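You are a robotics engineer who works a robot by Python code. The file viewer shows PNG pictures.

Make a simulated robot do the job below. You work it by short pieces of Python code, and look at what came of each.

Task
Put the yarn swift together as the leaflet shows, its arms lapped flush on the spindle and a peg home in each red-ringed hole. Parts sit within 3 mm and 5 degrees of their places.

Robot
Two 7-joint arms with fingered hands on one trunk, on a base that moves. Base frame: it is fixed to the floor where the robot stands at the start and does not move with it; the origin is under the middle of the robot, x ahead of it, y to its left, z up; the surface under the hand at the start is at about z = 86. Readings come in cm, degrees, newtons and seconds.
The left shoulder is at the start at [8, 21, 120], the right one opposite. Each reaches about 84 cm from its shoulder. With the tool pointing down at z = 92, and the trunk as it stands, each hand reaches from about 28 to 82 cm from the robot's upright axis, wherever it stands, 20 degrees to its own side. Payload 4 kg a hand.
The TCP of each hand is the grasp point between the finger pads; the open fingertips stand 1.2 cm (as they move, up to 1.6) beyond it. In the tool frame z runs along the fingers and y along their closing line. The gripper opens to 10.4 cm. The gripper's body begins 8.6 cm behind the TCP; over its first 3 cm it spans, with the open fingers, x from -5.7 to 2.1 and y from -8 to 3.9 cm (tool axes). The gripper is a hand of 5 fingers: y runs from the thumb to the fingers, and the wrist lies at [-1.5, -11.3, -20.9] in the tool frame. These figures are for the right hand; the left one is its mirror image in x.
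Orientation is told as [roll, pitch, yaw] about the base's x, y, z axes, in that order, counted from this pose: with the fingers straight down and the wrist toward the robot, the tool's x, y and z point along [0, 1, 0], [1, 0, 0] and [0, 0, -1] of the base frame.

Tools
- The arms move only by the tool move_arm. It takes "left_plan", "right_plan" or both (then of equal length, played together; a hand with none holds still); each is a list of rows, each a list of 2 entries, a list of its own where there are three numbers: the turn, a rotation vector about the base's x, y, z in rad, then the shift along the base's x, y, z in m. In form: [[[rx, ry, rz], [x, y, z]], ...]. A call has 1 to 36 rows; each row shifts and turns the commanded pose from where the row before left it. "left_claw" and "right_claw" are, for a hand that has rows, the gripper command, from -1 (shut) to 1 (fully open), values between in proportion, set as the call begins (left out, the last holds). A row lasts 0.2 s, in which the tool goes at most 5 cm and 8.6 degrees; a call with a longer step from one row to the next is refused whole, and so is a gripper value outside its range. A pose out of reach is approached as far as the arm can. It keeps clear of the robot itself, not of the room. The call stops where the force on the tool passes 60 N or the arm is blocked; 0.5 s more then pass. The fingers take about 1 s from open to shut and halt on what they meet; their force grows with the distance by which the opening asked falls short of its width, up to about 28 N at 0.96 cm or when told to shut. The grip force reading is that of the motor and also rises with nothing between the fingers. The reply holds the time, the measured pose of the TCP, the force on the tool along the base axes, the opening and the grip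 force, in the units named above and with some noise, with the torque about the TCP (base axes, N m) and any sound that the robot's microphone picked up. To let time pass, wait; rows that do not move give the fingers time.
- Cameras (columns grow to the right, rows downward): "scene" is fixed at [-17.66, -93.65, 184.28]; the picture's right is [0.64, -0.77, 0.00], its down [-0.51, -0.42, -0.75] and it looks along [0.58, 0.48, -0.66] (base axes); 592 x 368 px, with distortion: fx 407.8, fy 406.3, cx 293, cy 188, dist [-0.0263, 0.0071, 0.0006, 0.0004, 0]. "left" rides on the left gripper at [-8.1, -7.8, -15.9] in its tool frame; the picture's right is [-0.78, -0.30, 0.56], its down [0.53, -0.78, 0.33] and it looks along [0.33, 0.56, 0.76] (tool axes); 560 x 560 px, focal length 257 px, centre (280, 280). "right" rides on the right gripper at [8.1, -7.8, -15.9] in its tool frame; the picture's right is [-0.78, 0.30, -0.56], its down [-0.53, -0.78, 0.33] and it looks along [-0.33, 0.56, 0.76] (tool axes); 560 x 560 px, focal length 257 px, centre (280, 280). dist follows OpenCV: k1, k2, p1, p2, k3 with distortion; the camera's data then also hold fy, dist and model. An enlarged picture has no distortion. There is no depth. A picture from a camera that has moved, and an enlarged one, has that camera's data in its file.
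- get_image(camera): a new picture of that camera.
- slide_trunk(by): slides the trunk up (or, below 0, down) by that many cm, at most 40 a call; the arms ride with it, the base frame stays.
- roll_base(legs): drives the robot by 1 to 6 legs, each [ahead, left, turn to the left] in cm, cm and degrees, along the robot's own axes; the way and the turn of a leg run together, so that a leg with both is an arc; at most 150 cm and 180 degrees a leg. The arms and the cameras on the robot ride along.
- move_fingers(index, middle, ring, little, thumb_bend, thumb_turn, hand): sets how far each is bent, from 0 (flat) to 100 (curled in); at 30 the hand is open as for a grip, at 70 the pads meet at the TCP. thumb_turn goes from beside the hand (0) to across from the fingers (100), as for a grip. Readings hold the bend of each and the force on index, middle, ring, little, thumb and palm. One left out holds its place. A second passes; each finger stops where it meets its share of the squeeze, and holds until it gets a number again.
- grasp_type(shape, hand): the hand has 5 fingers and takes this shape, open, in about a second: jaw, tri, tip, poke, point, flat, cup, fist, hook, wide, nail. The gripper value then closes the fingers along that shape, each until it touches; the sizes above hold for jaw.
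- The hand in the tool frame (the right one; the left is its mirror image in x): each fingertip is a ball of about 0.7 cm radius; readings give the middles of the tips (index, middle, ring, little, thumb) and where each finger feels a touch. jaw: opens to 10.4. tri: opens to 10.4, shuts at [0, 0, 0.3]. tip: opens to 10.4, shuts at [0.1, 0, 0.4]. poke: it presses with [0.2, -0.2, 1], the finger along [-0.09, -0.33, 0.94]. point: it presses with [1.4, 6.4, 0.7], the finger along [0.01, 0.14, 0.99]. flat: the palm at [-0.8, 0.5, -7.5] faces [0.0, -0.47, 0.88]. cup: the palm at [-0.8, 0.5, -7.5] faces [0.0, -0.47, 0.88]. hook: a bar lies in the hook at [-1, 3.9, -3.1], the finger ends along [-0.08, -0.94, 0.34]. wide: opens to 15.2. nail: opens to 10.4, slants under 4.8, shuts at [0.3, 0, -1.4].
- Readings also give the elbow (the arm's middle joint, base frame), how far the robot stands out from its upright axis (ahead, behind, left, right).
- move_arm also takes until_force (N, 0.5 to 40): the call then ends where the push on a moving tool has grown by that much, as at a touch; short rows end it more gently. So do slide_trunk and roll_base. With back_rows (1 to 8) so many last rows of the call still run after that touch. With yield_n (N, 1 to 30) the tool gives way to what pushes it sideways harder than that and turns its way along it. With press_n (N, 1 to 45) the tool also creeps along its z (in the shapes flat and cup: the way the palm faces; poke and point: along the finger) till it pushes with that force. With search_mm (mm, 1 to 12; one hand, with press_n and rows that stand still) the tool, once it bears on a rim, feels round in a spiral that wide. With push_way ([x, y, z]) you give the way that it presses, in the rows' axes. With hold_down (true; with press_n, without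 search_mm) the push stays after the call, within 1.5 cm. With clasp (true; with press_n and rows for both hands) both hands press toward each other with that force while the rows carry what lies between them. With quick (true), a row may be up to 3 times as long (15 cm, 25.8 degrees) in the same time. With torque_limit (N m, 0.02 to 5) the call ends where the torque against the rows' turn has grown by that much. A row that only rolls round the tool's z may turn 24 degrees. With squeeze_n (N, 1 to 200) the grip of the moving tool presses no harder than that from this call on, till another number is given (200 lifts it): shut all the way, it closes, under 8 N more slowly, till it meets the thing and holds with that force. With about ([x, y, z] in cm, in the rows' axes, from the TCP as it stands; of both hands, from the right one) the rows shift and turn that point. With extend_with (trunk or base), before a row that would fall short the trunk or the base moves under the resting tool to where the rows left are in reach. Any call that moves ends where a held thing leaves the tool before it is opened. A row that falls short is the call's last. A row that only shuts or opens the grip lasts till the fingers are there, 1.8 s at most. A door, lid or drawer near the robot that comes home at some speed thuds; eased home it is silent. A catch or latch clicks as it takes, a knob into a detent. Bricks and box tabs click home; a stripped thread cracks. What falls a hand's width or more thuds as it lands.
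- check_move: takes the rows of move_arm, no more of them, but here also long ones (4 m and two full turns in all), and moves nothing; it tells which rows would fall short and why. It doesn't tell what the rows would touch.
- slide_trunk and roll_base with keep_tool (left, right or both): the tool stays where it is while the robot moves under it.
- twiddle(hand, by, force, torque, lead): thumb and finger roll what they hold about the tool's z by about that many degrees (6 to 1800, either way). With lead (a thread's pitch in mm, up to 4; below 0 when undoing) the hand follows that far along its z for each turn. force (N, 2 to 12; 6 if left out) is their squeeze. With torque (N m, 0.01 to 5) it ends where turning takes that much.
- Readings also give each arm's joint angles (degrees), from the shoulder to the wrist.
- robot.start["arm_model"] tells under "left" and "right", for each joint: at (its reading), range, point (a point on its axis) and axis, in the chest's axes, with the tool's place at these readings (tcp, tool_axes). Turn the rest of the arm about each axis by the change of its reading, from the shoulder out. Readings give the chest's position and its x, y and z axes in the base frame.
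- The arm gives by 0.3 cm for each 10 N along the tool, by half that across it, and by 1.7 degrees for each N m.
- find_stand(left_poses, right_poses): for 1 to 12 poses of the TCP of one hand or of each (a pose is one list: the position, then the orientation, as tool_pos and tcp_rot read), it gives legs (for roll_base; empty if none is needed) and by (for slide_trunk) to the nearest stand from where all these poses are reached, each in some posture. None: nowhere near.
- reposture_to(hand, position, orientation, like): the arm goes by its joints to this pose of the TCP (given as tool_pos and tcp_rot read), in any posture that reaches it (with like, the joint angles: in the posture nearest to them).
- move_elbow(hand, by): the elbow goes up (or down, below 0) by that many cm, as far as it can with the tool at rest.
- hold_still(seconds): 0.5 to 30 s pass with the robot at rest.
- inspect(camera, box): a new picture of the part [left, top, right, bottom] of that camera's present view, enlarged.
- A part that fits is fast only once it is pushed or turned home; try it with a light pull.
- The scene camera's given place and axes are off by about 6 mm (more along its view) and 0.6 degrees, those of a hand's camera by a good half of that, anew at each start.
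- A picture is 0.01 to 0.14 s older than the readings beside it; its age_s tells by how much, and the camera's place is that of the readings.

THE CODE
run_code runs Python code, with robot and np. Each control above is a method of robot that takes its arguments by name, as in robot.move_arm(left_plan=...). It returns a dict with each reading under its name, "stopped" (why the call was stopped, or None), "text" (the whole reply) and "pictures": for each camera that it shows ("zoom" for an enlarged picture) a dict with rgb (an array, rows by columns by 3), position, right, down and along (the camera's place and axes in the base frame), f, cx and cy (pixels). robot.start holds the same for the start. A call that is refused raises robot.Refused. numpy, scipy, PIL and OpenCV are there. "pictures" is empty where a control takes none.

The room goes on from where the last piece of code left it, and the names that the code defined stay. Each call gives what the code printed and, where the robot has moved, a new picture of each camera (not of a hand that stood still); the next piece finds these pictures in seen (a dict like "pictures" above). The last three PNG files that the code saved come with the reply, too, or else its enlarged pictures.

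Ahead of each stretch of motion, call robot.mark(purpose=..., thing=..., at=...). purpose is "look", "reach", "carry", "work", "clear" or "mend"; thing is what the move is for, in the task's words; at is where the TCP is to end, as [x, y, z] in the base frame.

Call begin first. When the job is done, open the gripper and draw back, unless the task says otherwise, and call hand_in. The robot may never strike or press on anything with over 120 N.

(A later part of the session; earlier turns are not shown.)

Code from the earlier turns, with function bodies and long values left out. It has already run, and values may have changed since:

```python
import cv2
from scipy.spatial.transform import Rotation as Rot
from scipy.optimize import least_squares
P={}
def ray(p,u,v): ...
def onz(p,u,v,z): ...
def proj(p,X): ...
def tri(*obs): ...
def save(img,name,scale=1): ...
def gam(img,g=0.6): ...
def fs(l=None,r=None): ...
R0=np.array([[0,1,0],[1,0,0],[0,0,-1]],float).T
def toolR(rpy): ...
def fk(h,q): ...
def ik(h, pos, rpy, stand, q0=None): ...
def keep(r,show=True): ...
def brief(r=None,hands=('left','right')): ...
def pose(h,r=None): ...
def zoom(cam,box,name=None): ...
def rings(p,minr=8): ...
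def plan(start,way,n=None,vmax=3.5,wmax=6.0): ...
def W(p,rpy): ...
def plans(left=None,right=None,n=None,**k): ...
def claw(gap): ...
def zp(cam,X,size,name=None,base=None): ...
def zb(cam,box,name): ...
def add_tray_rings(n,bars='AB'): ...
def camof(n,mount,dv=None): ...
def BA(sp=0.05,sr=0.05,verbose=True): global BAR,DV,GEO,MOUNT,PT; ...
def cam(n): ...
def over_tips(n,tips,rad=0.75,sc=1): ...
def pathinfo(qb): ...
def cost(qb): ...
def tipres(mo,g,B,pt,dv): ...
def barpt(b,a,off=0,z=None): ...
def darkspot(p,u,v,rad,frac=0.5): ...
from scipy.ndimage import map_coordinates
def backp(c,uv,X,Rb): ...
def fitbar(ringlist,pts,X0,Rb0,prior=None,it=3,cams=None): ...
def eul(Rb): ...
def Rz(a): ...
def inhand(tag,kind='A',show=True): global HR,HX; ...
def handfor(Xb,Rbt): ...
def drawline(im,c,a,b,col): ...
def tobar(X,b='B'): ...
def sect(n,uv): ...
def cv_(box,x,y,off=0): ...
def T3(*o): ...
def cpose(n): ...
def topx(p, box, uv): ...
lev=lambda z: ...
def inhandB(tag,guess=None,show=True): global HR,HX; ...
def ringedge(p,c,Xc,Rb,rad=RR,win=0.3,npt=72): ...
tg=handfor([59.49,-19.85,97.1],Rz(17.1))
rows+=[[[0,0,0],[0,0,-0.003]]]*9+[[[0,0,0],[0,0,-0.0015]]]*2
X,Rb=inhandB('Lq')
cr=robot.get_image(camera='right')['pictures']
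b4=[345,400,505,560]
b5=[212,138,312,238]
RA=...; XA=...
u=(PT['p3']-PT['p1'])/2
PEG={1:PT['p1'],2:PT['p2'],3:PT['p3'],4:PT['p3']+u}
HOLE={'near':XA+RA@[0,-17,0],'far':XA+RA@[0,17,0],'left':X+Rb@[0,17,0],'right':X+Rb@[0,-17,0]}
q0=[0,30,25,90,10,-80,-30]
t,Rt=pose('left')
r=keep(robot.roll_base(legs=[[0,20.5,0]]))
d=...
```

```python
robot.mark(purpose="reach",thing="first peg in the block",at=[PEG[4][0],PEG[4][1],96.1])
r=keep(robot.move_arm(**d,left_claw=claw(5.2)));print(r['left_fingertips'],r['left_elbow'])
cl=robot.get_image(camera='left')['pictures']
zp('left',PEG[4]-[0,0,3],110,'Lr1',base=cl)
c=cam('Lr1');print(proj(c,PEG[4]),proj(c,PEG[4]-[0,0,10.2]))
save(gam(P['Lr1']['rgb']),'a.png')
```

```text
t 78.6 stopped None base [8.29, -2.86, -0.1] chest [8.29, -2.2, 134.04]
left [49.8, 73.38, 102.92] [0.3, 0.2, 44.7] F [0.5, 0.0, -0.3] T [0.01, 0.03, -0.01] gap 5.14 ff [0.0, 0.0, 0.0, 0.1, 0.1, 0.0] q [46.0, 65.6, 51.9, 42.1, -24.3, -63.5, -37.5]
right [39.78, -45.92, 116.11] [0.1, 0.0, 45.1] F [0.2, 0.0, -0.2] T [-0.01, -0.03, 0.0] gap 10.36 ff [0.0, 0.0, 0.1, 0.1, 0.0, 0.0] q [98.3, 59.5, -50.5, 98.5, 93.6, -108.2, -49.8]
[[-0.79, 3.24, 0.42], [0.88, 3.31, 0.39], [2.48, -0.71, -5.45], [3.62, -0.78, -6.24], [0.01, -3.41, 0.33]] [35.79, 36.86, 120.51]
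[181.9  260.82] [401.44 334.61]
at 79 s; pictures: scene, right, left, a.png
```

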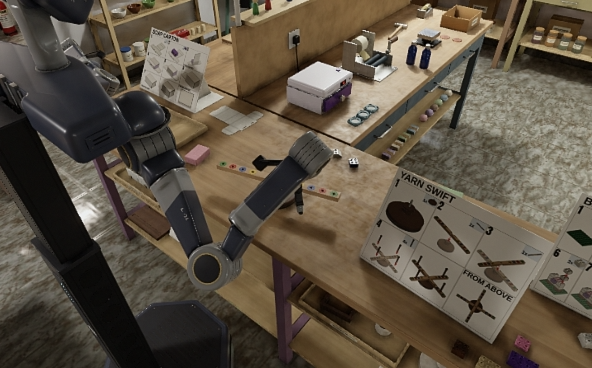

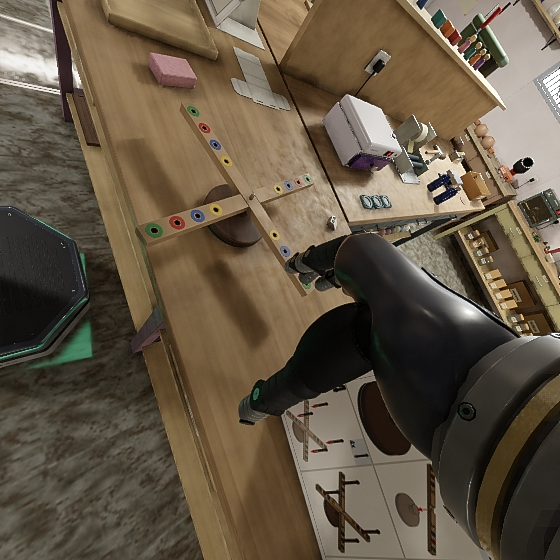

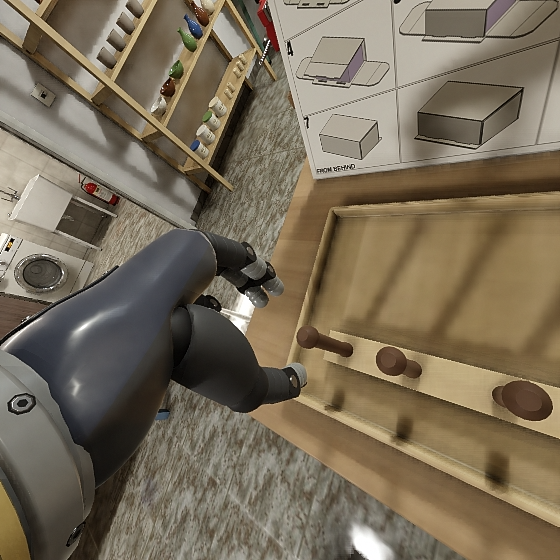

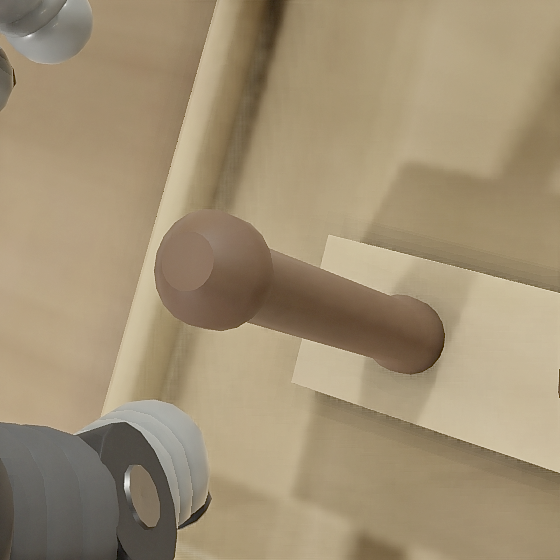

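```python
top=onz(c,187,260,99.0);print(top,onz(c,405,334.5,88.8))
t,Rt=cpose('Lr1');print(t)
G=np.array([top[0],top[1],96.1])
r=keep(robot.move_arm(left_plan=plan((t,Rt),[W(G+[0,0,3.5],[0,0,45]),W(G,[0,0,45])],n=5)))
r=keep(robot.move_arm(left_plan=[[[0,0,0],[0,0,0]]],left_claw=-1,squeeze_n=12));print(r.get('left_touch'),r['left_fingertips'])
zb('left',[235,275,365,405],'Lr2')
if r['left_finger forces'][4]>5:
    robot.mark(purpose="carry",thing="first peg to the near red-ringed hole",at=(G+[0,0,4]).tolist())
    r=keep(robot.move_arm(left_plan=[[[0,0,0],[0,0,x/100]] for x in (0.3,0.6,0.8,0.9,0.9,0.5)],until_force=10));print(r.get('left_touch'),r['left_fingertips'])
    zb('left',[235,275,365,405],'Lr3')
    save(np.hstack([gam(P[n]['rgb']) for n in ('Lr2','Lr3')]),'a.png')
```

```text
[49.92 73.33 99.  ] [49.9  73.33 88.8 ]
[ 49.78  73.24 102.88]
t 80.0 stopped None base [8.29, -2.86, -0.1] chest [8.29, -2.2, 134.04]
left [50.0, 73.37, 96.13] [0.0, -0.3, 45.3] F [0.3, -0.1, -0.1] T [0.01, -0.02, -0.02] gap 5.14 ff [0.0, 0.1, 0.0, 0.1, 0.1, 0.0] q [48.5, 61.2, 52.1, 34.2, -22.0, -53.1, -38.1]
right [39.79, -45.91, 116.11] [0.1, 0.0, 45.1] F [-0.3, -0.1, -0.6] T [0.0, 0.02, 0.02] gap 10.36 ff [0.0, 0.0, 0.0, 0.0, 0.0, 0.0] q [98.3, 59.5, -50.5, 98.5, 93.6, -108.1, -49.8]
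t 82.1 stopped None base [8.29, -2.86, -0.1] chest [8.29, -2.21, 134.04]
left [50.01, 73.35, 96.18] [0.0, -0.3, 45.3] F [-0.1, 0.2, -0.2] T [0.02, -0.02, -0.03] gap 0.55 ff [1.0, 2.2, 0.1, 0.0, 2.9, 0.0] q [48.4, 61.2, 52.1, 34.3, -21.9, -53.2, -38.1]
right [39.79, -45.93, 116.1] [0.1, 0.0, 45.1] F [0.1, -0.5, 0.3] T [0.0, -0.02, -0.01] gap 10.36 ff [0.1, 0.1, 0.0, 0.0, 0.0, 0.0] q [98.3, 59.5, -50.5, 98.5, 93.6, -108.1, -49.8]
[[-0.5, 0.17, 0.44], [0.44, 0.2, 0.43], None, None, [-0.02, -0.99, 0.23]] [[-0.91, 0.65, 0.42], [0.84, 0.64, 0.43], [2.48, -0.71, -5.45], [3.62, -0.78, -6.24], [-0.02, -1.55, 0.34]]
at 82 s; pictures: scene, left, 182_zoom.png
```

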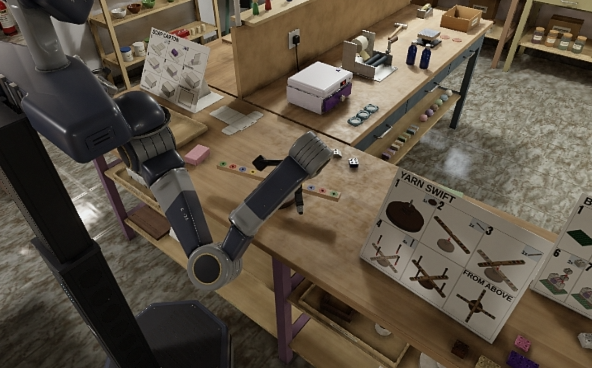

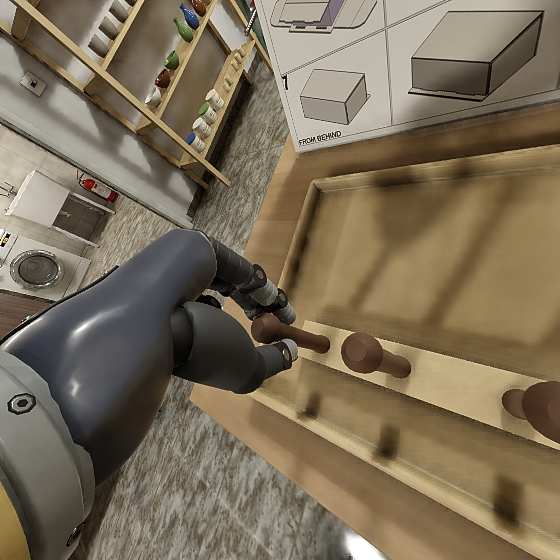

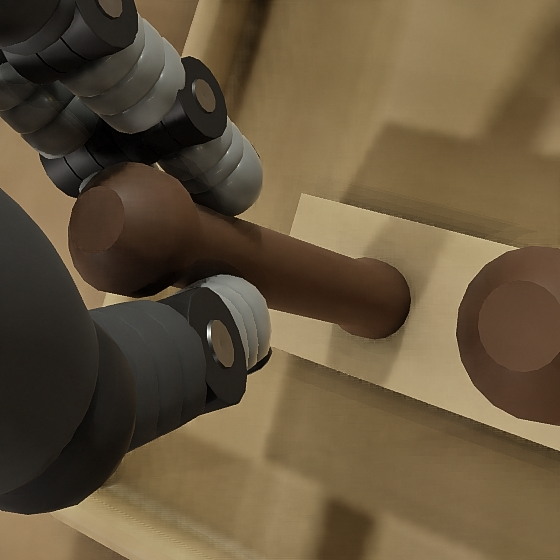

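```python
print(r['left_finger_force'],r['left_bend'])
robot.mark(purpose="carry",thing="first peg to the near red-ringed hole",at=(G+[0,0,4]).tolist())
r=keep(robot.move_arm(left_plan=[[[0,0,0],[0,0,x/100]] for x in (0.3,0.6,0.8,0.9,0.9,0.5)],until_force=10));print(r.get('left_touch'),r['left_fingertips'],r['left_finger_force'])
zb('left',[235,275,365,405],'Lr3')
save(np.hstack([gam(P[n]['rgb']) for n in ('Lr2','Lr3')]),'a.png')
```

```text
8.3 [69.0, 70.0, 95.0, 96.0, 64.0, 100.0]
t 84.2 stopped None base [8.29, -2.86, -0.1] chest [8.29, -2.21, 134.04]
left [50.07, 73.38, 100.23] [0.0, -0.3, 45.3] F [-0.2, -0.3, 0.1] T [0.0, -0.01, 0.0] gap 0.41 ff [6.2, 7.2, 0.0, 0.0, 8.4, 0.0] q [46.8, 63.2, 51.1, 39.8, -22.5, -59.4, -37.2]
right [39.79, -45.92, 116.1] [0.1, 0.0, 45.1] F [0.5, -0.6, 0.4] T [0.01, -0.01, 0.04] gap 10.36 ff [0.0, 0.0, 0.0, 0.0, 0.1, 0.0] q [98.3, 59.5, -50.5, 98.5, 93.6, -108.1, -49.8]
[[-0.59, 0.44, 0.41], [0.43, 0.2, 0.57], None, None, [-0.07, -0.81, 0.31]] [[-0.92, 0.81, 0.41], [0.96, 0.52, 0.37], [2.52, -0.47, -6.59], [3.65, -0.54, -7.08], [-0.1, -1.23, 0.28]] 7.7
at 84 s; pictures: scene, left, a.png
```

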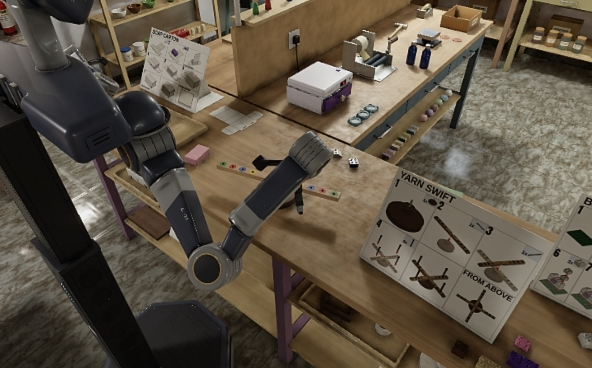

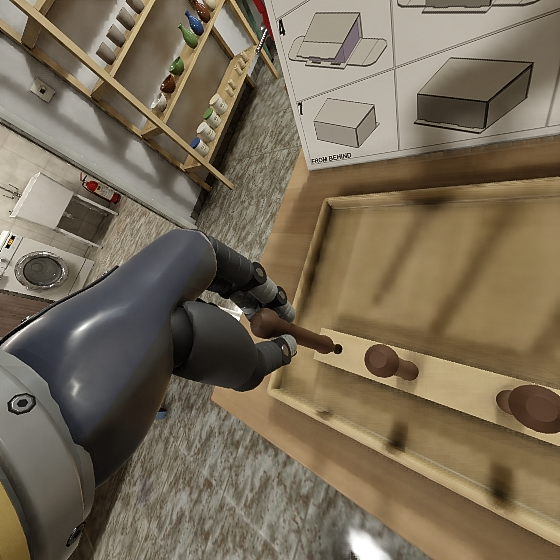

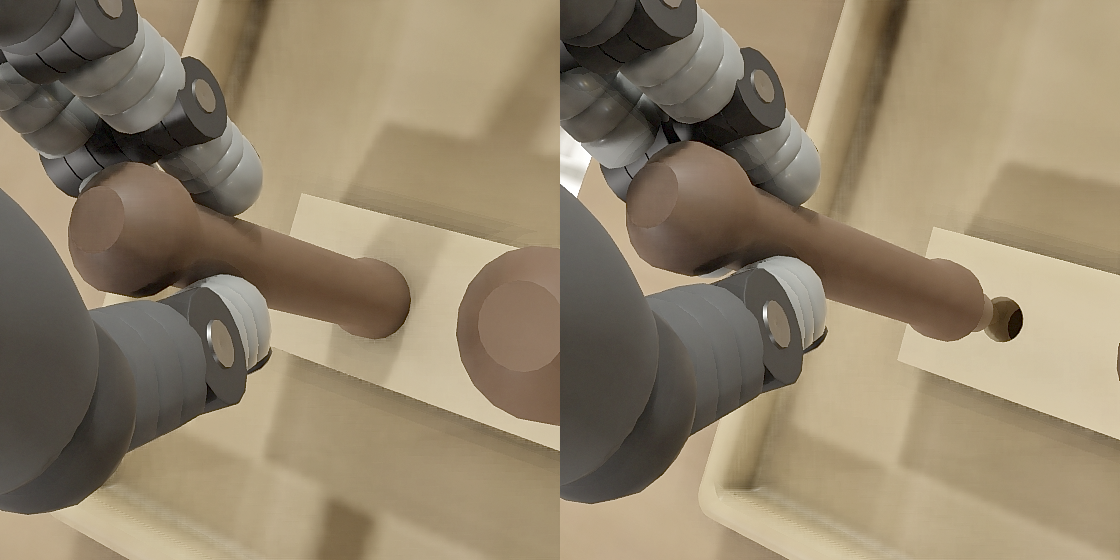

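```python
t,Rt=pose('left');H=HOLE['near']
robot.mark(purpose="carry",thing="first peg to the near red-ringed hole",at=[H[0],H[1],101.4])
d=plans(left=[W([50.5,72,109.5],[0,0,43]),W([52,45,109.5],[0,0,25]),W([48,0,108],[0,0,-28]),W([H[0],H[1],105.5],[0,0,-50])],vmax=4.0)
c_=robot.check_move(**d);print(len(d['left_plan']),c_['text'])
if c_['text'].startswith('every'):
    r=keep(robot.move_arm(**d));print(r.get('left_touch'),r['left_elbow'])
    zb('left',[240,275,370,405],'Ls1')
    cr=robot.get_image(camera='right')['pictures'];zp('right',H+[0,0,6],120,'Rs1',base=cr)
    save(np.hstack([gam(P[n]['rgb']) for n in ('Ls1','Rs1')]),'a.png')
```

```text
32 every row is in reach
left fingertips at the last pose, as now bent (base frame): [[43.0, -25.9, 105.0], [44.2, -24.5, 105.0], [44.8, -22.8, 112.0], [45.7, -21.9, 112.5], [42.3, -23.8, 105.1]]
t 91.7 stopped None base [8.29, -2.86, -0.1] chest [8.2, -2.54, 134.0]
left [43.37, -24.72, 105.45] [-0.2, 0.2, -49.9] F [-0.3, 0.6, -0.7] T [0.0, 0.01, 0.03] gap 0.41 ff [8.1, 5.9, 0.0, 0.0, 7.8, 0.0] q [-77.7, 38.0, 28.5, 88.2, -16.2, -84.3, -5.1]
right [39.89, -46.2, 116.13] [0.2, 0.0, 45.1] F [0.2, -0.1, 0.2] T [0.03, -0.02, -0.03] gap 10.36 ff [0.0, 0.1, 0.0, 0.0, 0.0, 0.0] q [98.2, 59.6, -50.4, 98.8, 93.6, -108.1, -49.4]
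[[-0.58, 0.37, 0.43], [0.44, 0.26, 0.49], None, None, [0.04, -0.83, 0.3]] [18.56, 1.91, 109.41]
at 92 s; pictures: scene, left, a.png
```

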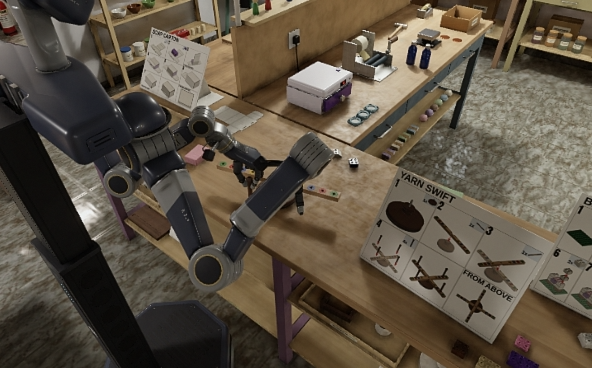

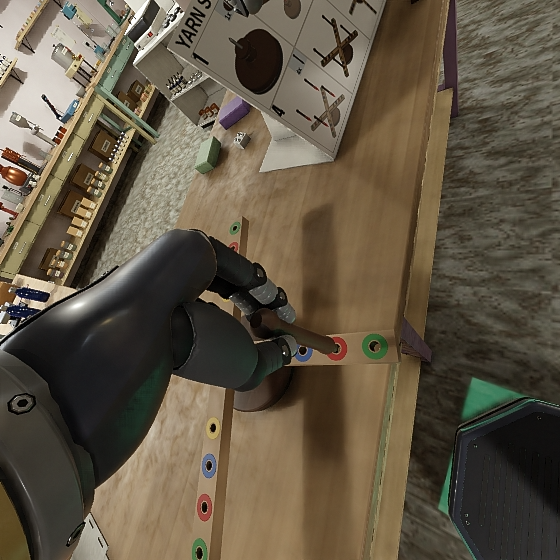

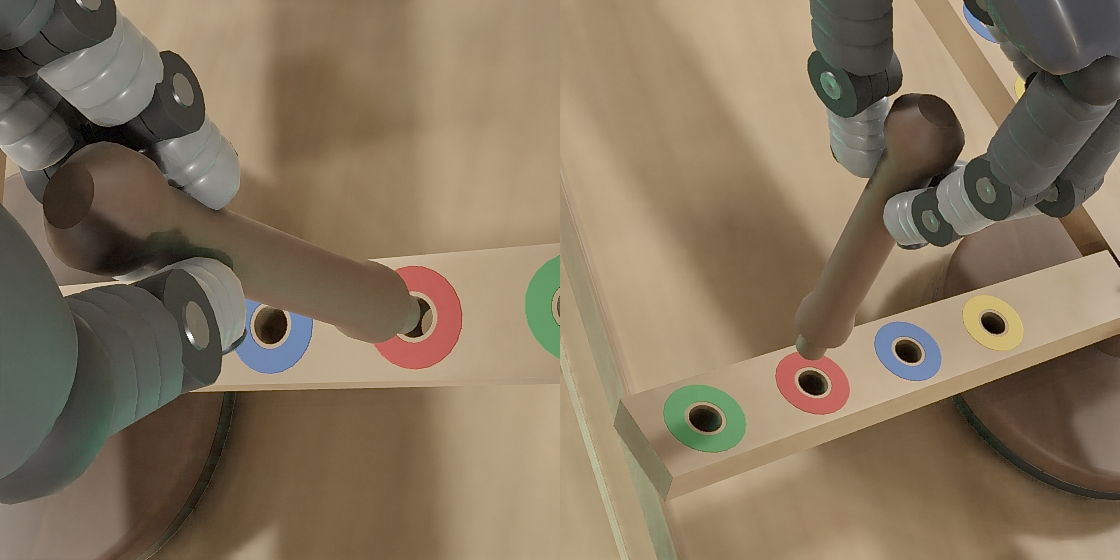

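```python
PROF=[(0,0.55),(0.6,1.05),(1.3,1.05),(2.1,0.72),(9.2,0.72),(9.5,0.9),(10.2,0.9),(10.2,0.48),(11.6,0.48),(11.8,0.35)]
def pegover(n,top,ax,c=None,sc=2,crop=None,prof=None):
    c=c or cam(n);im=cv2.resize(gam(P[n]['rgb']),None,fx=sc,fy=sc,interpolation=cv2.INTER_CUBIC)
    e1=np.cross(ax,[1,0,0]);e1/=np.linalg.norm(e1);e2=np.cross(ax,e1);th=np.linspace(0,2*np.pi,28,endpoint=False)
    for d_,r_ in (prof or PROF):
        uv=(proj(c,top+ax*d_+r_*(np.outer(np.cos(th),e1)+np.outer(np.sin(th),e2)))+.5)*sc-.5
        for q in uv: cv2.circle(im,tuple(np.round(q).astype(int)),1,(0,255,255),-1)
    return im
cL,cR=cam('Ls1'),cam('Rs1')
hole,e=tri((cL,416,317),(cR,253,382.5));print('hole',hole,e,onz(cL,416,317,94.05),onz(cR,253,382.5,94.05))
top,e=tri((cL,69,196),(cR,376,111));print('top',top,e)
sh,e=tri((cL,376,303),(cR,264,322));print('shoulder',sh,e,np.linalg.norm(sh-top))
ax=(sh-top)/np.linalg.norm(sh-top);print(ax,np.degrees(np.arccos(-ax[2])))
save(np.hstack([pegover('Ls1',top,ax)[200:800,40:1000],pegover('Rs1',top,ax)[180:780,380:900]]),'a.png')
```

```text
hole [ 43.46 -24.64  93.89] [0.06 0.06] [ 43.33 -24.64  94.05] [ 43.46 -24.72  94.05]
top [ 43.25 -24.69 107.99] [0.01 0.01]
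shoulder [ 42.85 -24.61  97.73] [0.09 0.09] 10.271815428592523
[-0.04  0.01 -1.  ] 2.2403501361308304
at 92 s; pictures: a.png
```

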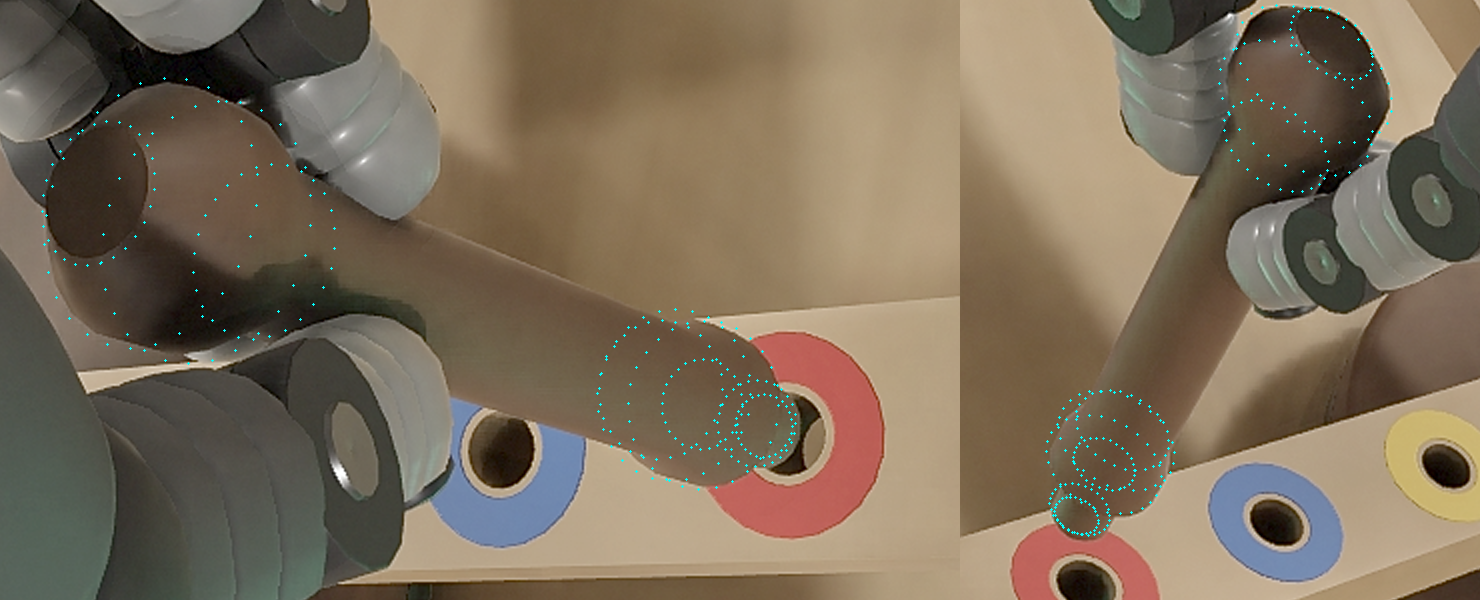

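```python
E=top+ax*11.6;E2,e=tri((cL,*(proj(cL,E)+[0,2.5])),(cR,*(proj(cR,E)+[3,1])));print(E,E2,e)
ax=(E2-top)/np.linalg.norm(E2-top);end=top+ax*11.8
def align_rows(t,Rt,end,ax,target,n=4,lift=0.6):
    v=np.cross(ax,[0,0,-1]);dR=Rot.from_rotvec(v/max(np.linalg.norm(v),1e-9)*np.arcsin(np.linalg.norm(v))).as_matrix()
    tn=np.array(target)+dR@(t-end);print('to',tn,eul(dR@Rt@R0.T))
    return plan((t,Rt),[(tn+[0,0,lift],dR@Rt),(tn,dR@Rt)] if lift else [(tn,dR@Rt)],n=n),tn
t,Rt=cpose('Ls1')
rows,tn=align_rows(t,Rt,end,ax,hole+[0,0,0.4])
PEGH=(Rt.T@(top-t),Rt.T@ax)
r=keep(robot.move_arm(left_plan=rows))
def pegviews(tag,H):
    zb('left',[240,275,370,405],tag+'L')
    cr=robot.get_image(camera='right')['pictures'];zp('right',H+[0,0,3],94,tag+'R',base=cr)
    t,Rt=cpose(tag+'L');top=t+Rt@PEGH[0];ax=Rt@PEGH[1]
    print('pred end',top+11.8*ax,'axis',ax)
    return top,ax
top,ax=pegviews('St',H)
pr=[(0,0.52),(10.2,0.9),(11.6,0.48)]
save(np.hstack([pegover('StL',top,ax,prof=pr)[200:900,40:1000],pegover('StR',top,ax,prof=pr)[200:900,250:900]]),'a.png')
```

```text
[ 42.8 -24.6  96.4] [ 42.91 -24.55  96.23] [0.04 0.04]
to [ 43.64 -24.64 103.43] [  0.55  -1.54 -49.79]
t 92.8 stopped None base [8.29, -2.86, -0.1] chest [8.21, -2.55, 134.0]
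left [43.56, -24.62, 103.45] [0.5, -1.5, -50.3] F [-0.1, -0.2, -0.7] T [-0.01, -0.02, 0.03] gap 0.41 ff [8.1, 5.9, 0.0, 0.1, 7.9, 0.0] q [-78.0, 34.7, 28.4, 88.1, -15.3, -79.7, -4.6]
right [39.9, -46.21, 116.12] [0.2, 0.0, 45.1] F [-0.8, 0.8, -0.5] T [-0.04, 0.02, -0.01] gap 10.36 ff [0.1, 0.0, 0.1, 0.0, 0.1, 0.0] q [98.2, 59.6, -50.4, 98.7, 93.6, -108.1, -49.4]
pred end [ 43.3  -24.67  94.31] axis [-0.  0. -1.]
at 93 s; pictures: scene, left, a.png
```

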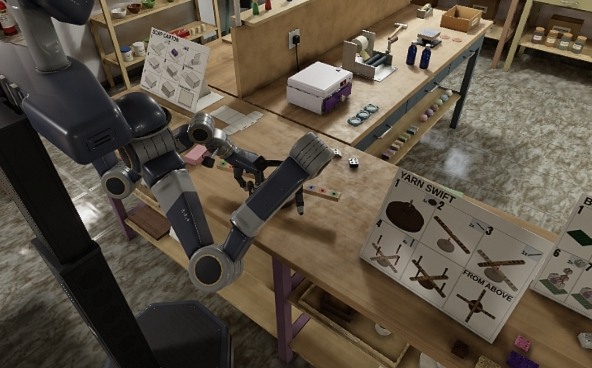

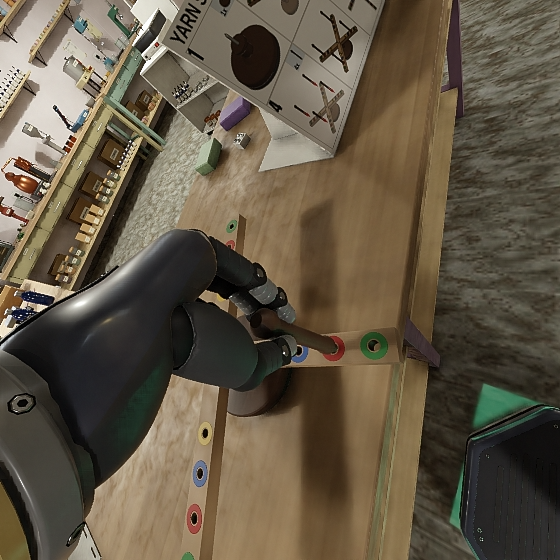

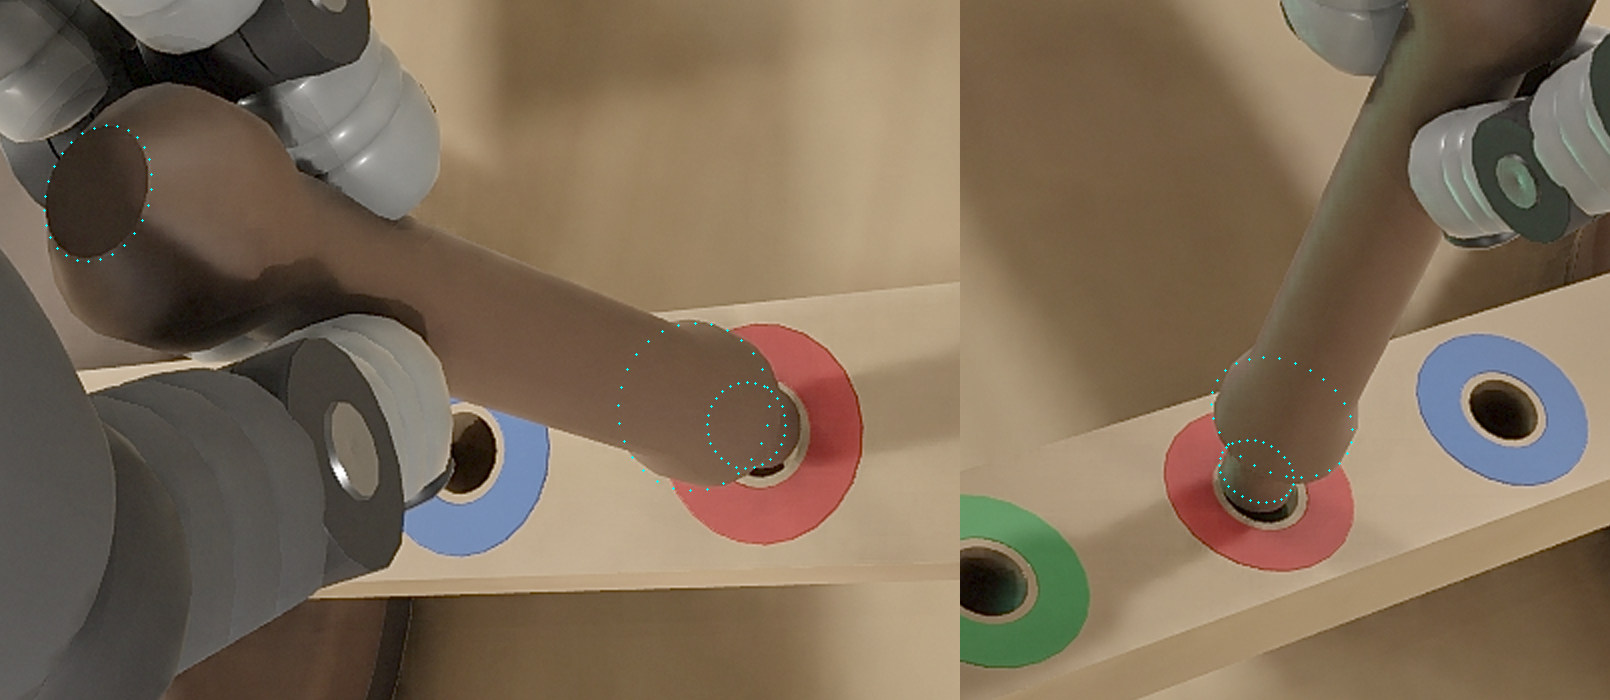

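```python
rows=[[[0,0,0],[0.0007,0,-0.002]]]+[[[0,0,0],[0,0,-0.003]]]*4+[[[0,0,0],[0,0,-0.0015]]]*2
r=keep(robot.move_arm(left_plan=rows,until_force=4))
top,ax=pegviews('Su',H)
save(np.hstack([pegover('SuL',top,ax,prof=pr)[200:900,40:1000],pegover('SuR',top,ax,prof=pr)[200:900,250:900]]),'a.png')
for x in rings(P['SuR']): print(x,onz(cam('SuR'),x[1],x[2],94.05))
for x in rings(P['StR']): print(x,onz(cam('StR'),x[1],x[2],94.05))
```

```text
t 94.9 stopped stopped in row 7 (left hand): the force on the tool changed by as much as was asked; the commanded pose now lies on the row's line, as far along as the tool got base [8.29, -2.86, -0.1] chest [8.2, -2.53, 133.99]
left [43.63, -24.65, 102.09] [0.5, -1.5, -50.3] F [-0.4, 0.2, 2.1] T [-0.01, -0.01, 0.01] gap 0.32 ff [10.5, 7.6, 0.0, 0.0, 11.1, 0.1] q [-77.9, 33.3, 28.4, 87.0, -14.7, -77.3, -4.1]
right [39.9, -46.21, 116.12] [0.2, -0.1, 45.1] F [0.2, 0.1, -0.1] T [0.01, -0.01, 0.03] gap 10.36 ff [0.0, 0.0, 0.0, 0.1, 0.0, 0.1] q [98.2, 59.6, -50.4, 98.7, 93.6, -108.1, -49.4]
pred end [ 43.34 -24.73  92.9 ] axis [ 0.  0. -1.]
('g', 128.96, 420.11, np.float64(0.29), 0.0626, 0.954) [ 39.21 -26.72  94.05]
('b', 387.55, 321.22, np.float64(0.25), 0.0634, 0.943) [ 46.87 -24.06  94.05]
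('y', 497.43, 279.12, np.float64(0.25), 0.0649, 0.935) [ 50.77 -22.69  94.05]
('g', 137.47, 389.93, np.float64(0.28), 0.0641, 0.994) [ 39.62 -25.89  94.05]
('b', 396.44, 304.28, np.float64(0.24), 0.0633, 0.996) [ 47.3  -23.52  94.05]
('y', 503.89, 268.76, np.float64(0.32), 0.063, 0.99) [ 51.11 -22.34  94.05]
at 95 s; pictures: scene, left, a.png
```

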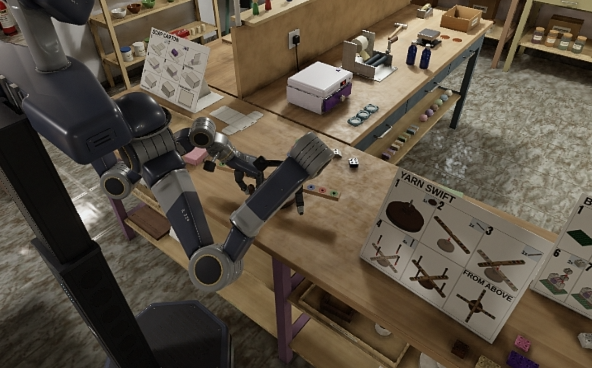

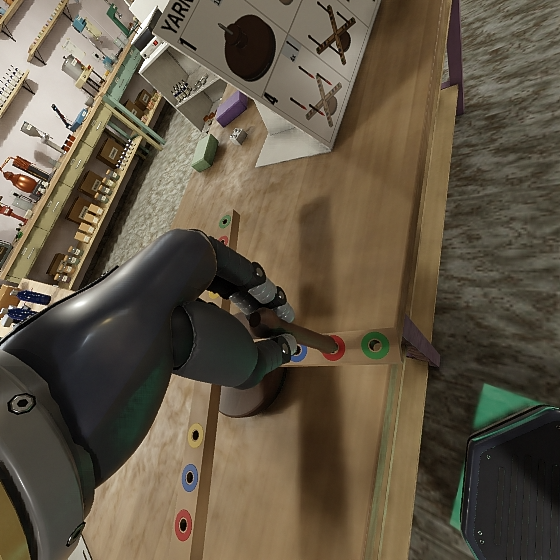

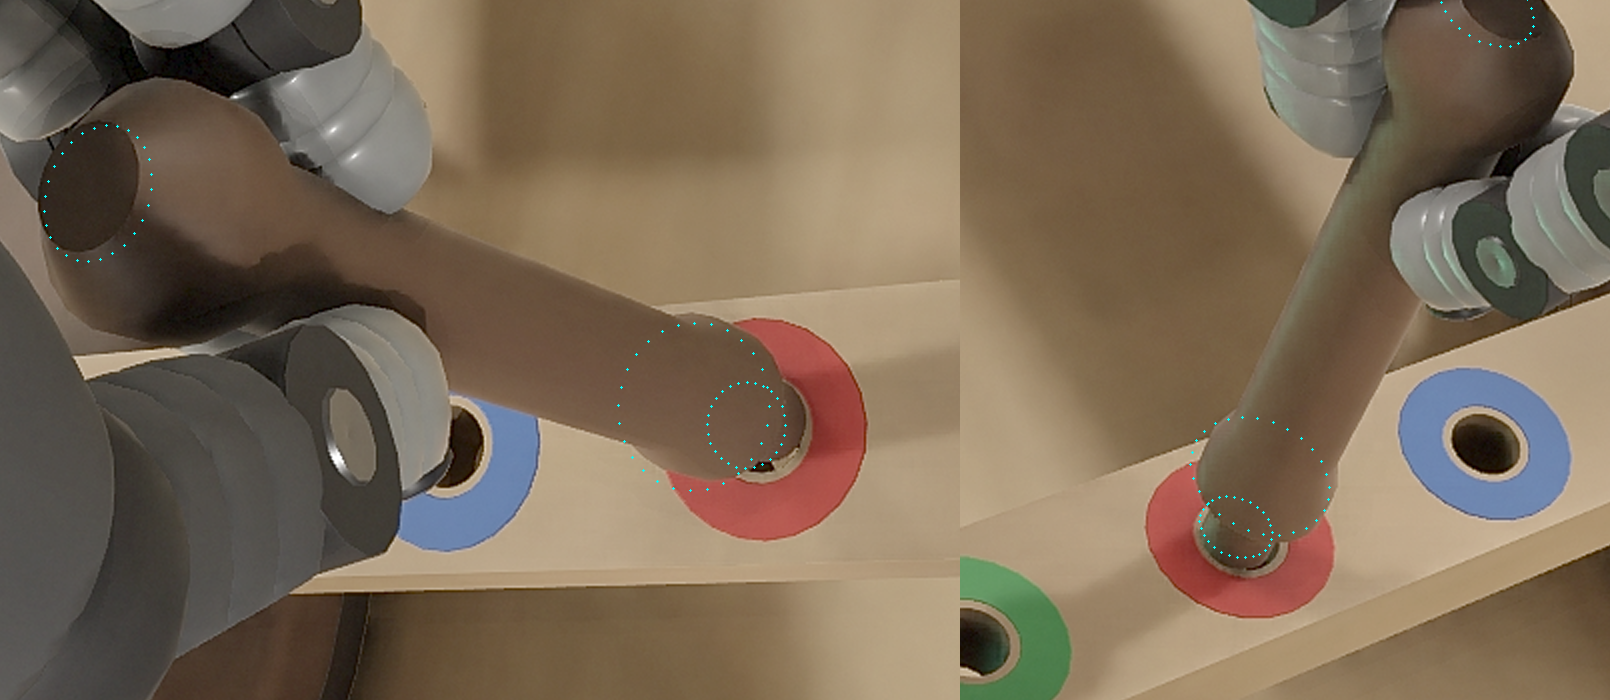

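```python
zb('left',[290,300,384,394],'SvL')
def crop(n,u,v,h=70,sc=5,g=0.55):
    im=gam(P[n]['rgb'],g);M=np.array([[sc,0,-(u-h)*sc+(sc-1)/2],[0,sc,-(v-h)*sc+(sc-1)/2]],float)
    return cv2.warpAffine(im,M,(2*h*sc,2*h*sc),flags=cv2.INTER_CUBIC)
uv=proj(cam('SvL'),[43.35,-24.7,93]);print(uv)
save(np.hstack([crop('SvL',int(uv[0]),int(uv[1])),crop('SuR',265,365)]),'a.png')
save(np.hstack([crop('Rs1',255,355,50,7),crop('StR',275,340,50,7)]),'b.png')
P['lf']=zoom('right',[280,385,374,479]);save(gam(P['lf']['rgb']),'c.png')
```

```text
[246.79 285.35]
at 95 s; pictures: a.png, b.png, c.png
```

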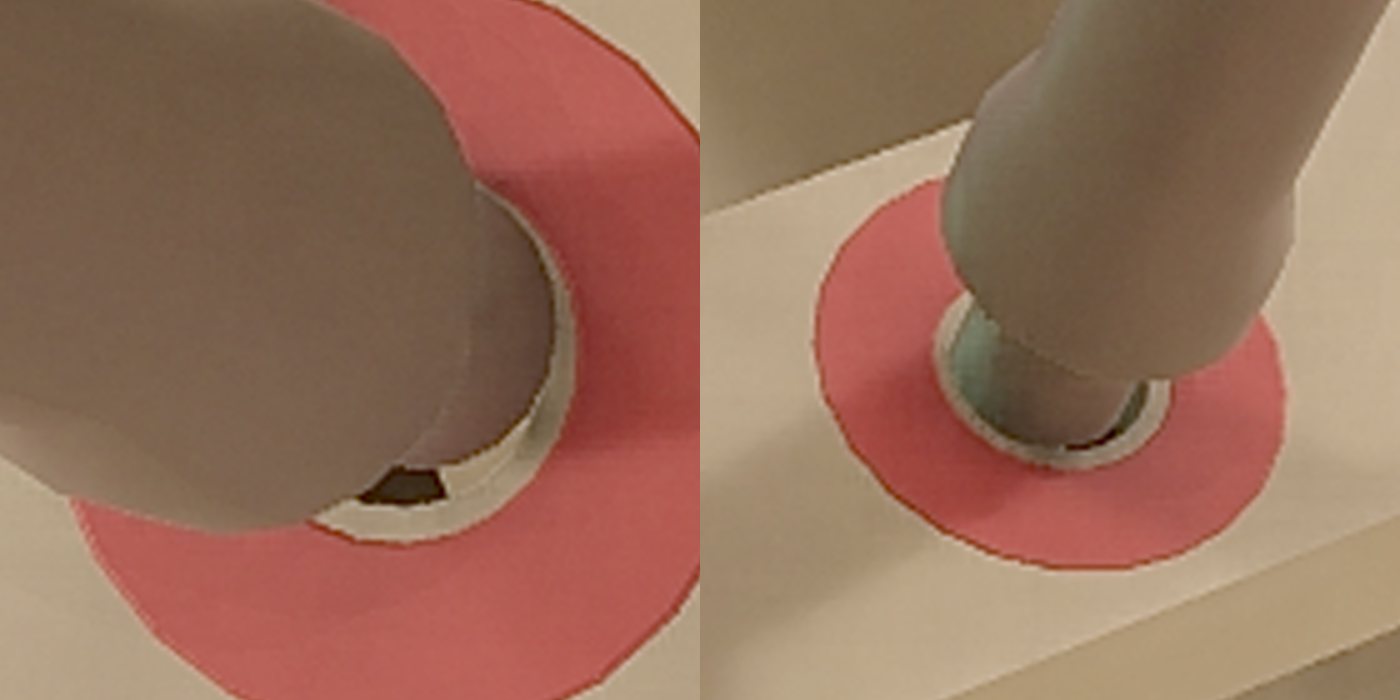

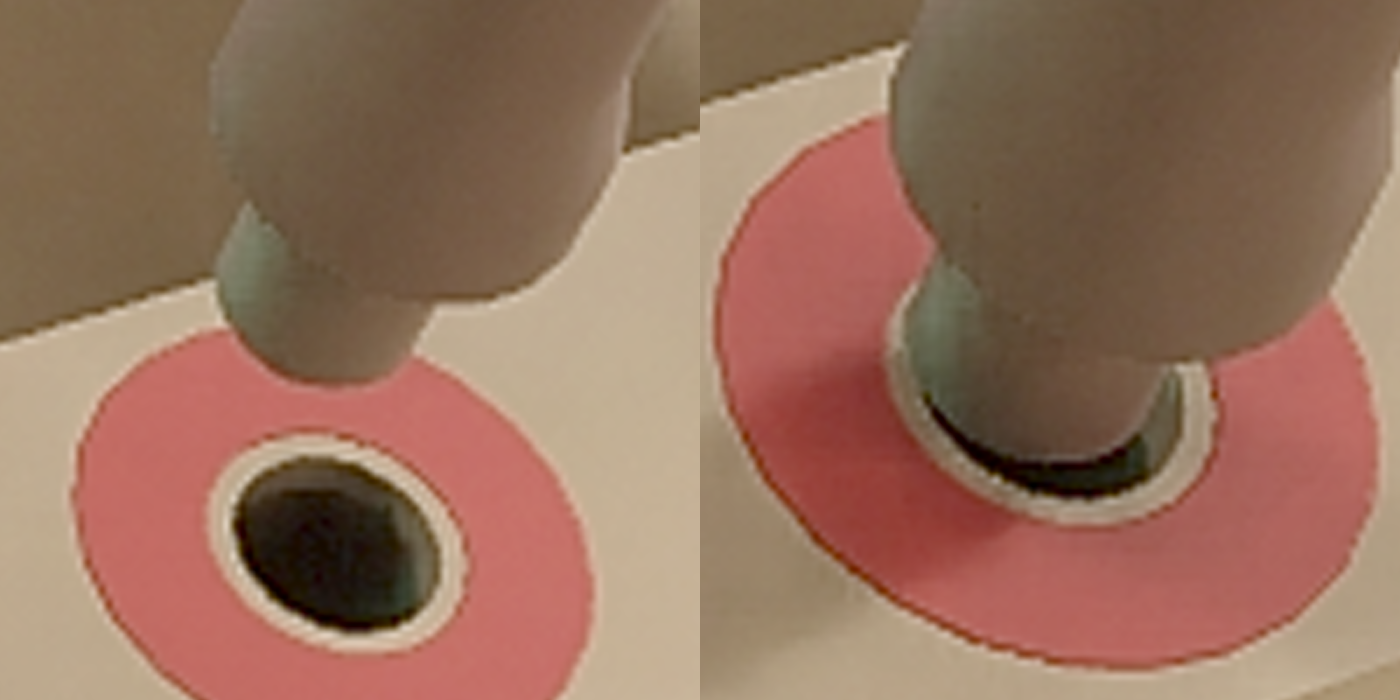

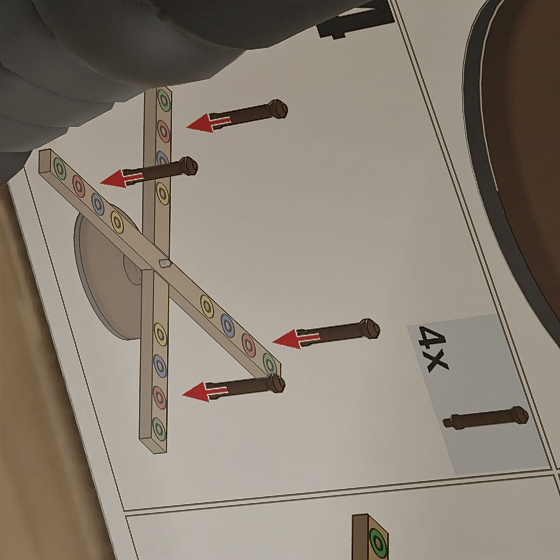

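```python
GP=dict(rs=0.70,r1=0.88,d1=10.38,r2=0.47,d2=11.95,r0=0.52)
def basis(ax):
    e1=np.cross(ax,[1,0,0]);e1/=np.linalg.norm(e1);return e1,np.cross(ax,e1)
def pegsamples(c,top,ax,g):
    """list of (kind, d, r-key, angle) on the visible outline"""
    e1,e2=basis(ax);out=[]
    def los(X): v=X-c['position'];return v/np.linalg.norm(v)
    for d_ in np.linspace(5.6,8.8,9):
        v=los(top+ax*d_);s=np.cross(ax,v);s/=np.linalg.norm(s)
        for sg in (1,-1): out.append(('shaft',d_,'rs',sg*s))
    for key,dk,n in (('r1','d1',44),('r2','d2',36),('r0',None,24)):
        C=top+ax*(g[dk] if dk else 0);v=los(C);w=-(v-ax*(v@ax));w/=np.linalg.norm(w)   # side facing the camera
        for a in np.linspace(0,2*np.pi,n,endpoint=False):
            u=e1*np.cos(a)+e2*np.sin(a)
            if key!='r0' and u@w<0.05: continue
            if key=='r2':
                X=C+u*g['r2'];L=los(X);k=(g['d2']-g['d1'])/(L@ax);Y=X-L*k-(top+ax*g['d1'])
                if np.linalg.norm(Y)<g['r1']+0.06: continue
            out.append((key,dk,key,u))
    return out
def spt(s,top,ax,g,dr=0):
    d_=s[1] if isinstance(s[1],float) else (g[s[1]] if s[1] else 0)
    u=s[3]-ax*(s[3]@ax);u=u/np.linalg.norm(u)
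    return top+ax*d_+u*(g[s[2]]+dr),u
def findedges(n,c,top,ax,g,win):
    img=cv2.GaussianBlur(np.sqrt(P[n]['rgb'].astype(np.float32)),(0,0),0.7);out=[]
    for s in pegsamples(c,top,ax,g):
        X,u=spt(s,top,ax,g);p0=proj(c,X);tg=ax if s[0]=='shaft' else np.cross(ax,u)
        tt=proj(c,X+0.01*tg)-p0;nn=np.array([tt[1],-tt[0]]);nn/=np.linalg.norm(nn)
        if nn@(proj(c,X+0.01*u)-p0)<0: nn=-nn
        ts=np.arange(-win,win+.01,0.25);uv=p0+np.outer(ts,nn)
        if uv.min()<1 or uv.max()>558: continue
        col=np.stack([map_coordinates(img[...,k],[uv[:,1],uv[:,0]],order=1) for k in range(3)],1)
        gr=np.linalg.norm(col[4:]-col[:-4],axis=1);tm=ts[2:-2]
        pk=[i for i in range(1,len(gr)-1) if gr[i]>=gr[i-1] and gr[i]>gr[i+1] and gr[i]>max(0.35*gr.max(),0.45)]
        if not pk: continue
        i=pk[0] if s[0]!='r0' else max(pk,key=lambda j:gr[j])
        lo,hi=max(i-3,0),min(i+4,len(gr));w=gr[lo:hi]**2
        out.append((s,p0+nn*(tm[lo:hi]@w/w.sum()),nn))
    return out
def fitpeg(views,top,ax,free=(),wins=(9,6,4,3),verbose=True):
    g=dict(GP);top=np.array(top,float);ax=np.array(ax,float)
    for win in wins:
        E=[(c,findedges(n,c,top,ax,g,win)) for n,c in views];e1,e2=basis(ax)
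        def un(x):
            a=ax+e1*x[3]/10+e2*x[4]/10;gg=dict(g)
            for i,k in enumerate(free): gg[k]=g[k]+x[5+i]
            return top+x[:3],a/np.linalg.norm(a),gg
        def f(x):
            tp,a,gg=un(x)
            return np.array([(proj(c,spt(s,tp,a,gg)[0])-q)@nn/(1.0 if s[0]=='r0' else 0.5) for c,es in E for s,q,nn in es]+list(x[:5]/0.5)+list(x[5:]/0.1))
        s=least_squares(f,np.zeros(5+len(free)),loss='cauchy');top,ax,g=un(s.x)
    if verbose: print('edges',[{k:sum(1 for e in es if e[0][0]==k) for k in ('shaft','r1','r2','r0')} for _,es in E],'med res',np.median(np.abs(s.fun)).round(2),{k:round(g[k],3) for k in free})
    return top,ax,g,E
def fitring(n,c,H,Rb=np.eye(3)):
    H=np.array(H,float)
    for it in range(4):
        e=ringedge(P[n],c,H,Rb);q=backp(c,e,H,Rb)
        s=least_squares(lambda x:(np.hypot(q[:,0]-x[0],q[:,1]-x[1])-1.245-x[2]*0.3)/0.015 if False else np.r_[(np.hypot(q[:,0]-x[0],q[:,1]-x[1])-1.245-x[2])/0.015,x[2]/0.004],[0,0,0.],loss='cauchy')
        H=H+Rb@[s.x[0],s.x[1],0]
    return H,len(e),round(float(np.median(np.abs(s.fun))),2)
def showfit(views,top,ax,g,E,H,h=70,sc=5):
    ims=[]
    for (n,c),(_,es) in zip(views,E):
        u,v=proj(c,top+ax*(g['d2']-0.8)).astype(int);im=crop(n,u,v,h,sc);T=lambda q:tuple(np.round((q-[u-h,v-h])*sc+(sc-1)/2).astype(int))
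        for s,q,nn in es:
            cv2.circle(im,T(q),2,(255,255,0),-1);cv2.circle(im,T(proj(c,spt(s,top,ax,g)[0])),3,(0,255,255),1)
        for rad in (0.5,1.245):
            for a in np.linspace(0,6.28,30): cv2.circle(im,T(proj(c,H+rad*np.array([np.cos(a),np.sin(a),0]))),1,(0,0,255),-1)
        ims.append(im)
    save(np.hstack(ims),'a.png')
def measure(nL,nR,H0,top,ax,free=(),wins=(9,6,4,3)):
    cL,cR=cam(nL),cam(nR)
    HL,*a=fitring(nL,cL,H0);HR_,*b=fitring(nR,cR,H0);print('ring L',HL,a,'R',HR_,b)
    cR=dict(cR,position=cR['position']+HL-HR_);views=[(nL,cL),(nR,cR)]
    top,ax,g,E=fitpeg(views,top,ax,free,wins);end=top+ax*g['d2']
    print('end-hole (mm)',(end-HL)*10,'axis (deg)',np.degrees(ax[:2]));showfit(views,top,ax,g,E,HL)
    return HL,top,ax,end,g
t,Rt=cpose('StL')
Hh,top,ax,end,g=measure('StL','StR',[43.4,-24.7,94.05],t+Rt@PEGH[0],Rt@PEGH[1],free=('rs','r1','d1','r2','d2','r0'))
```

```text
ring L [ 43.34 -24.65  94.05] [38, 0.13] R [ 43.45 -24.71  94.05] [42, 0.13]
edges [{'shaft': 18, 'r1': 18, 'r2': 14, 'r0': 22}, {'shaft': 17, 'r1': 16, 'r2': 18, 'r0': 21}] med res 0.34 {'rs': np.float64(0.692), 'r1': np.float64(0.833), 'd1': np.float64(10.46), 'r2': np.float64(0.463), 'd2': np.float64(11.845), 'r0': np.float64(0.497)}
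end-hole (mm) [-1.82 -0.6   3.42] axis (deg) [-0.25 -0.15]
at 95 s; pictures: a.png
```

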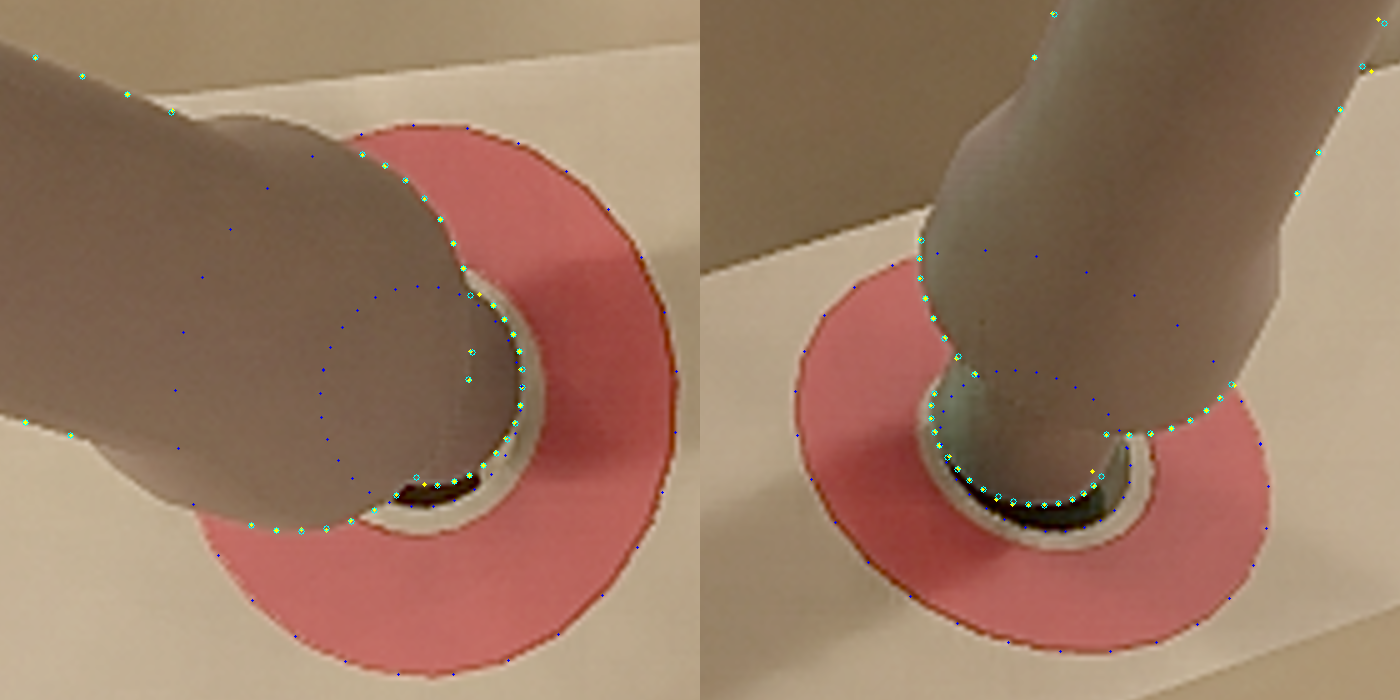

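```python
GP.update(g);print(GP)
t,Rt=cpose('StL');PEGH=(Rt.T@(top-t),Rt.T@ax);H_St=Hh;tSt=t.copy()
# the tipped arm
Xs,Rs=fitbar([('SuR',-9,[497.4,279.1]),('SuR',-13,[387.5,321.2]),('SuR',-21,[129,420.1]),('SuR',-17)],[],XA,RA);print(Xs,eul(Rs))
Hs=Xs+Rs@[0,-17,0];print(Hs)
t,Rt=cpose('SuL')
_=measure('SuL','SuR',Hs,t+Rt@PEGH[0]+[0,0,0.1],Rt@PEGH[1])
```

```text
{'rs': np.float64(0.692027919489695), 'r1': np.float64(0.8333472656649601), 'd1': np.float64(10.460108962628372), 'r2': np.float64(0.46250510353941415), 'd2': np.float64(11.845109656800703), 'r0': np.float64(0.49697140536209444)}
n [72, 72, 72, 44] rms 0.33 dr -0.009 sd [0.04 0.02 0.03 0.42 0.28 0.11] pts []
[ 59.65 -19.73  94.37] [  5.26   0.42 -72.76]
[ 43.47 -24.74  92.81]
ring L [ 43.28 -24.75  92.81] [47, 0.47] R [ 43.46 -24.76  92.81] [44, 0.74]
edges [{'shaft': 18, 'r1': 17, 'r2': 15, 'r0': 22}, {'shaft': 18, 'r1': 18, 'r2': 18, 'r0': 20}] med res 0.42 {}
end-hole (mm) [-1.41 -1.    1.87] axis (deg) [-0.83 -0.39]
at 95 s; pictures: a.png
```

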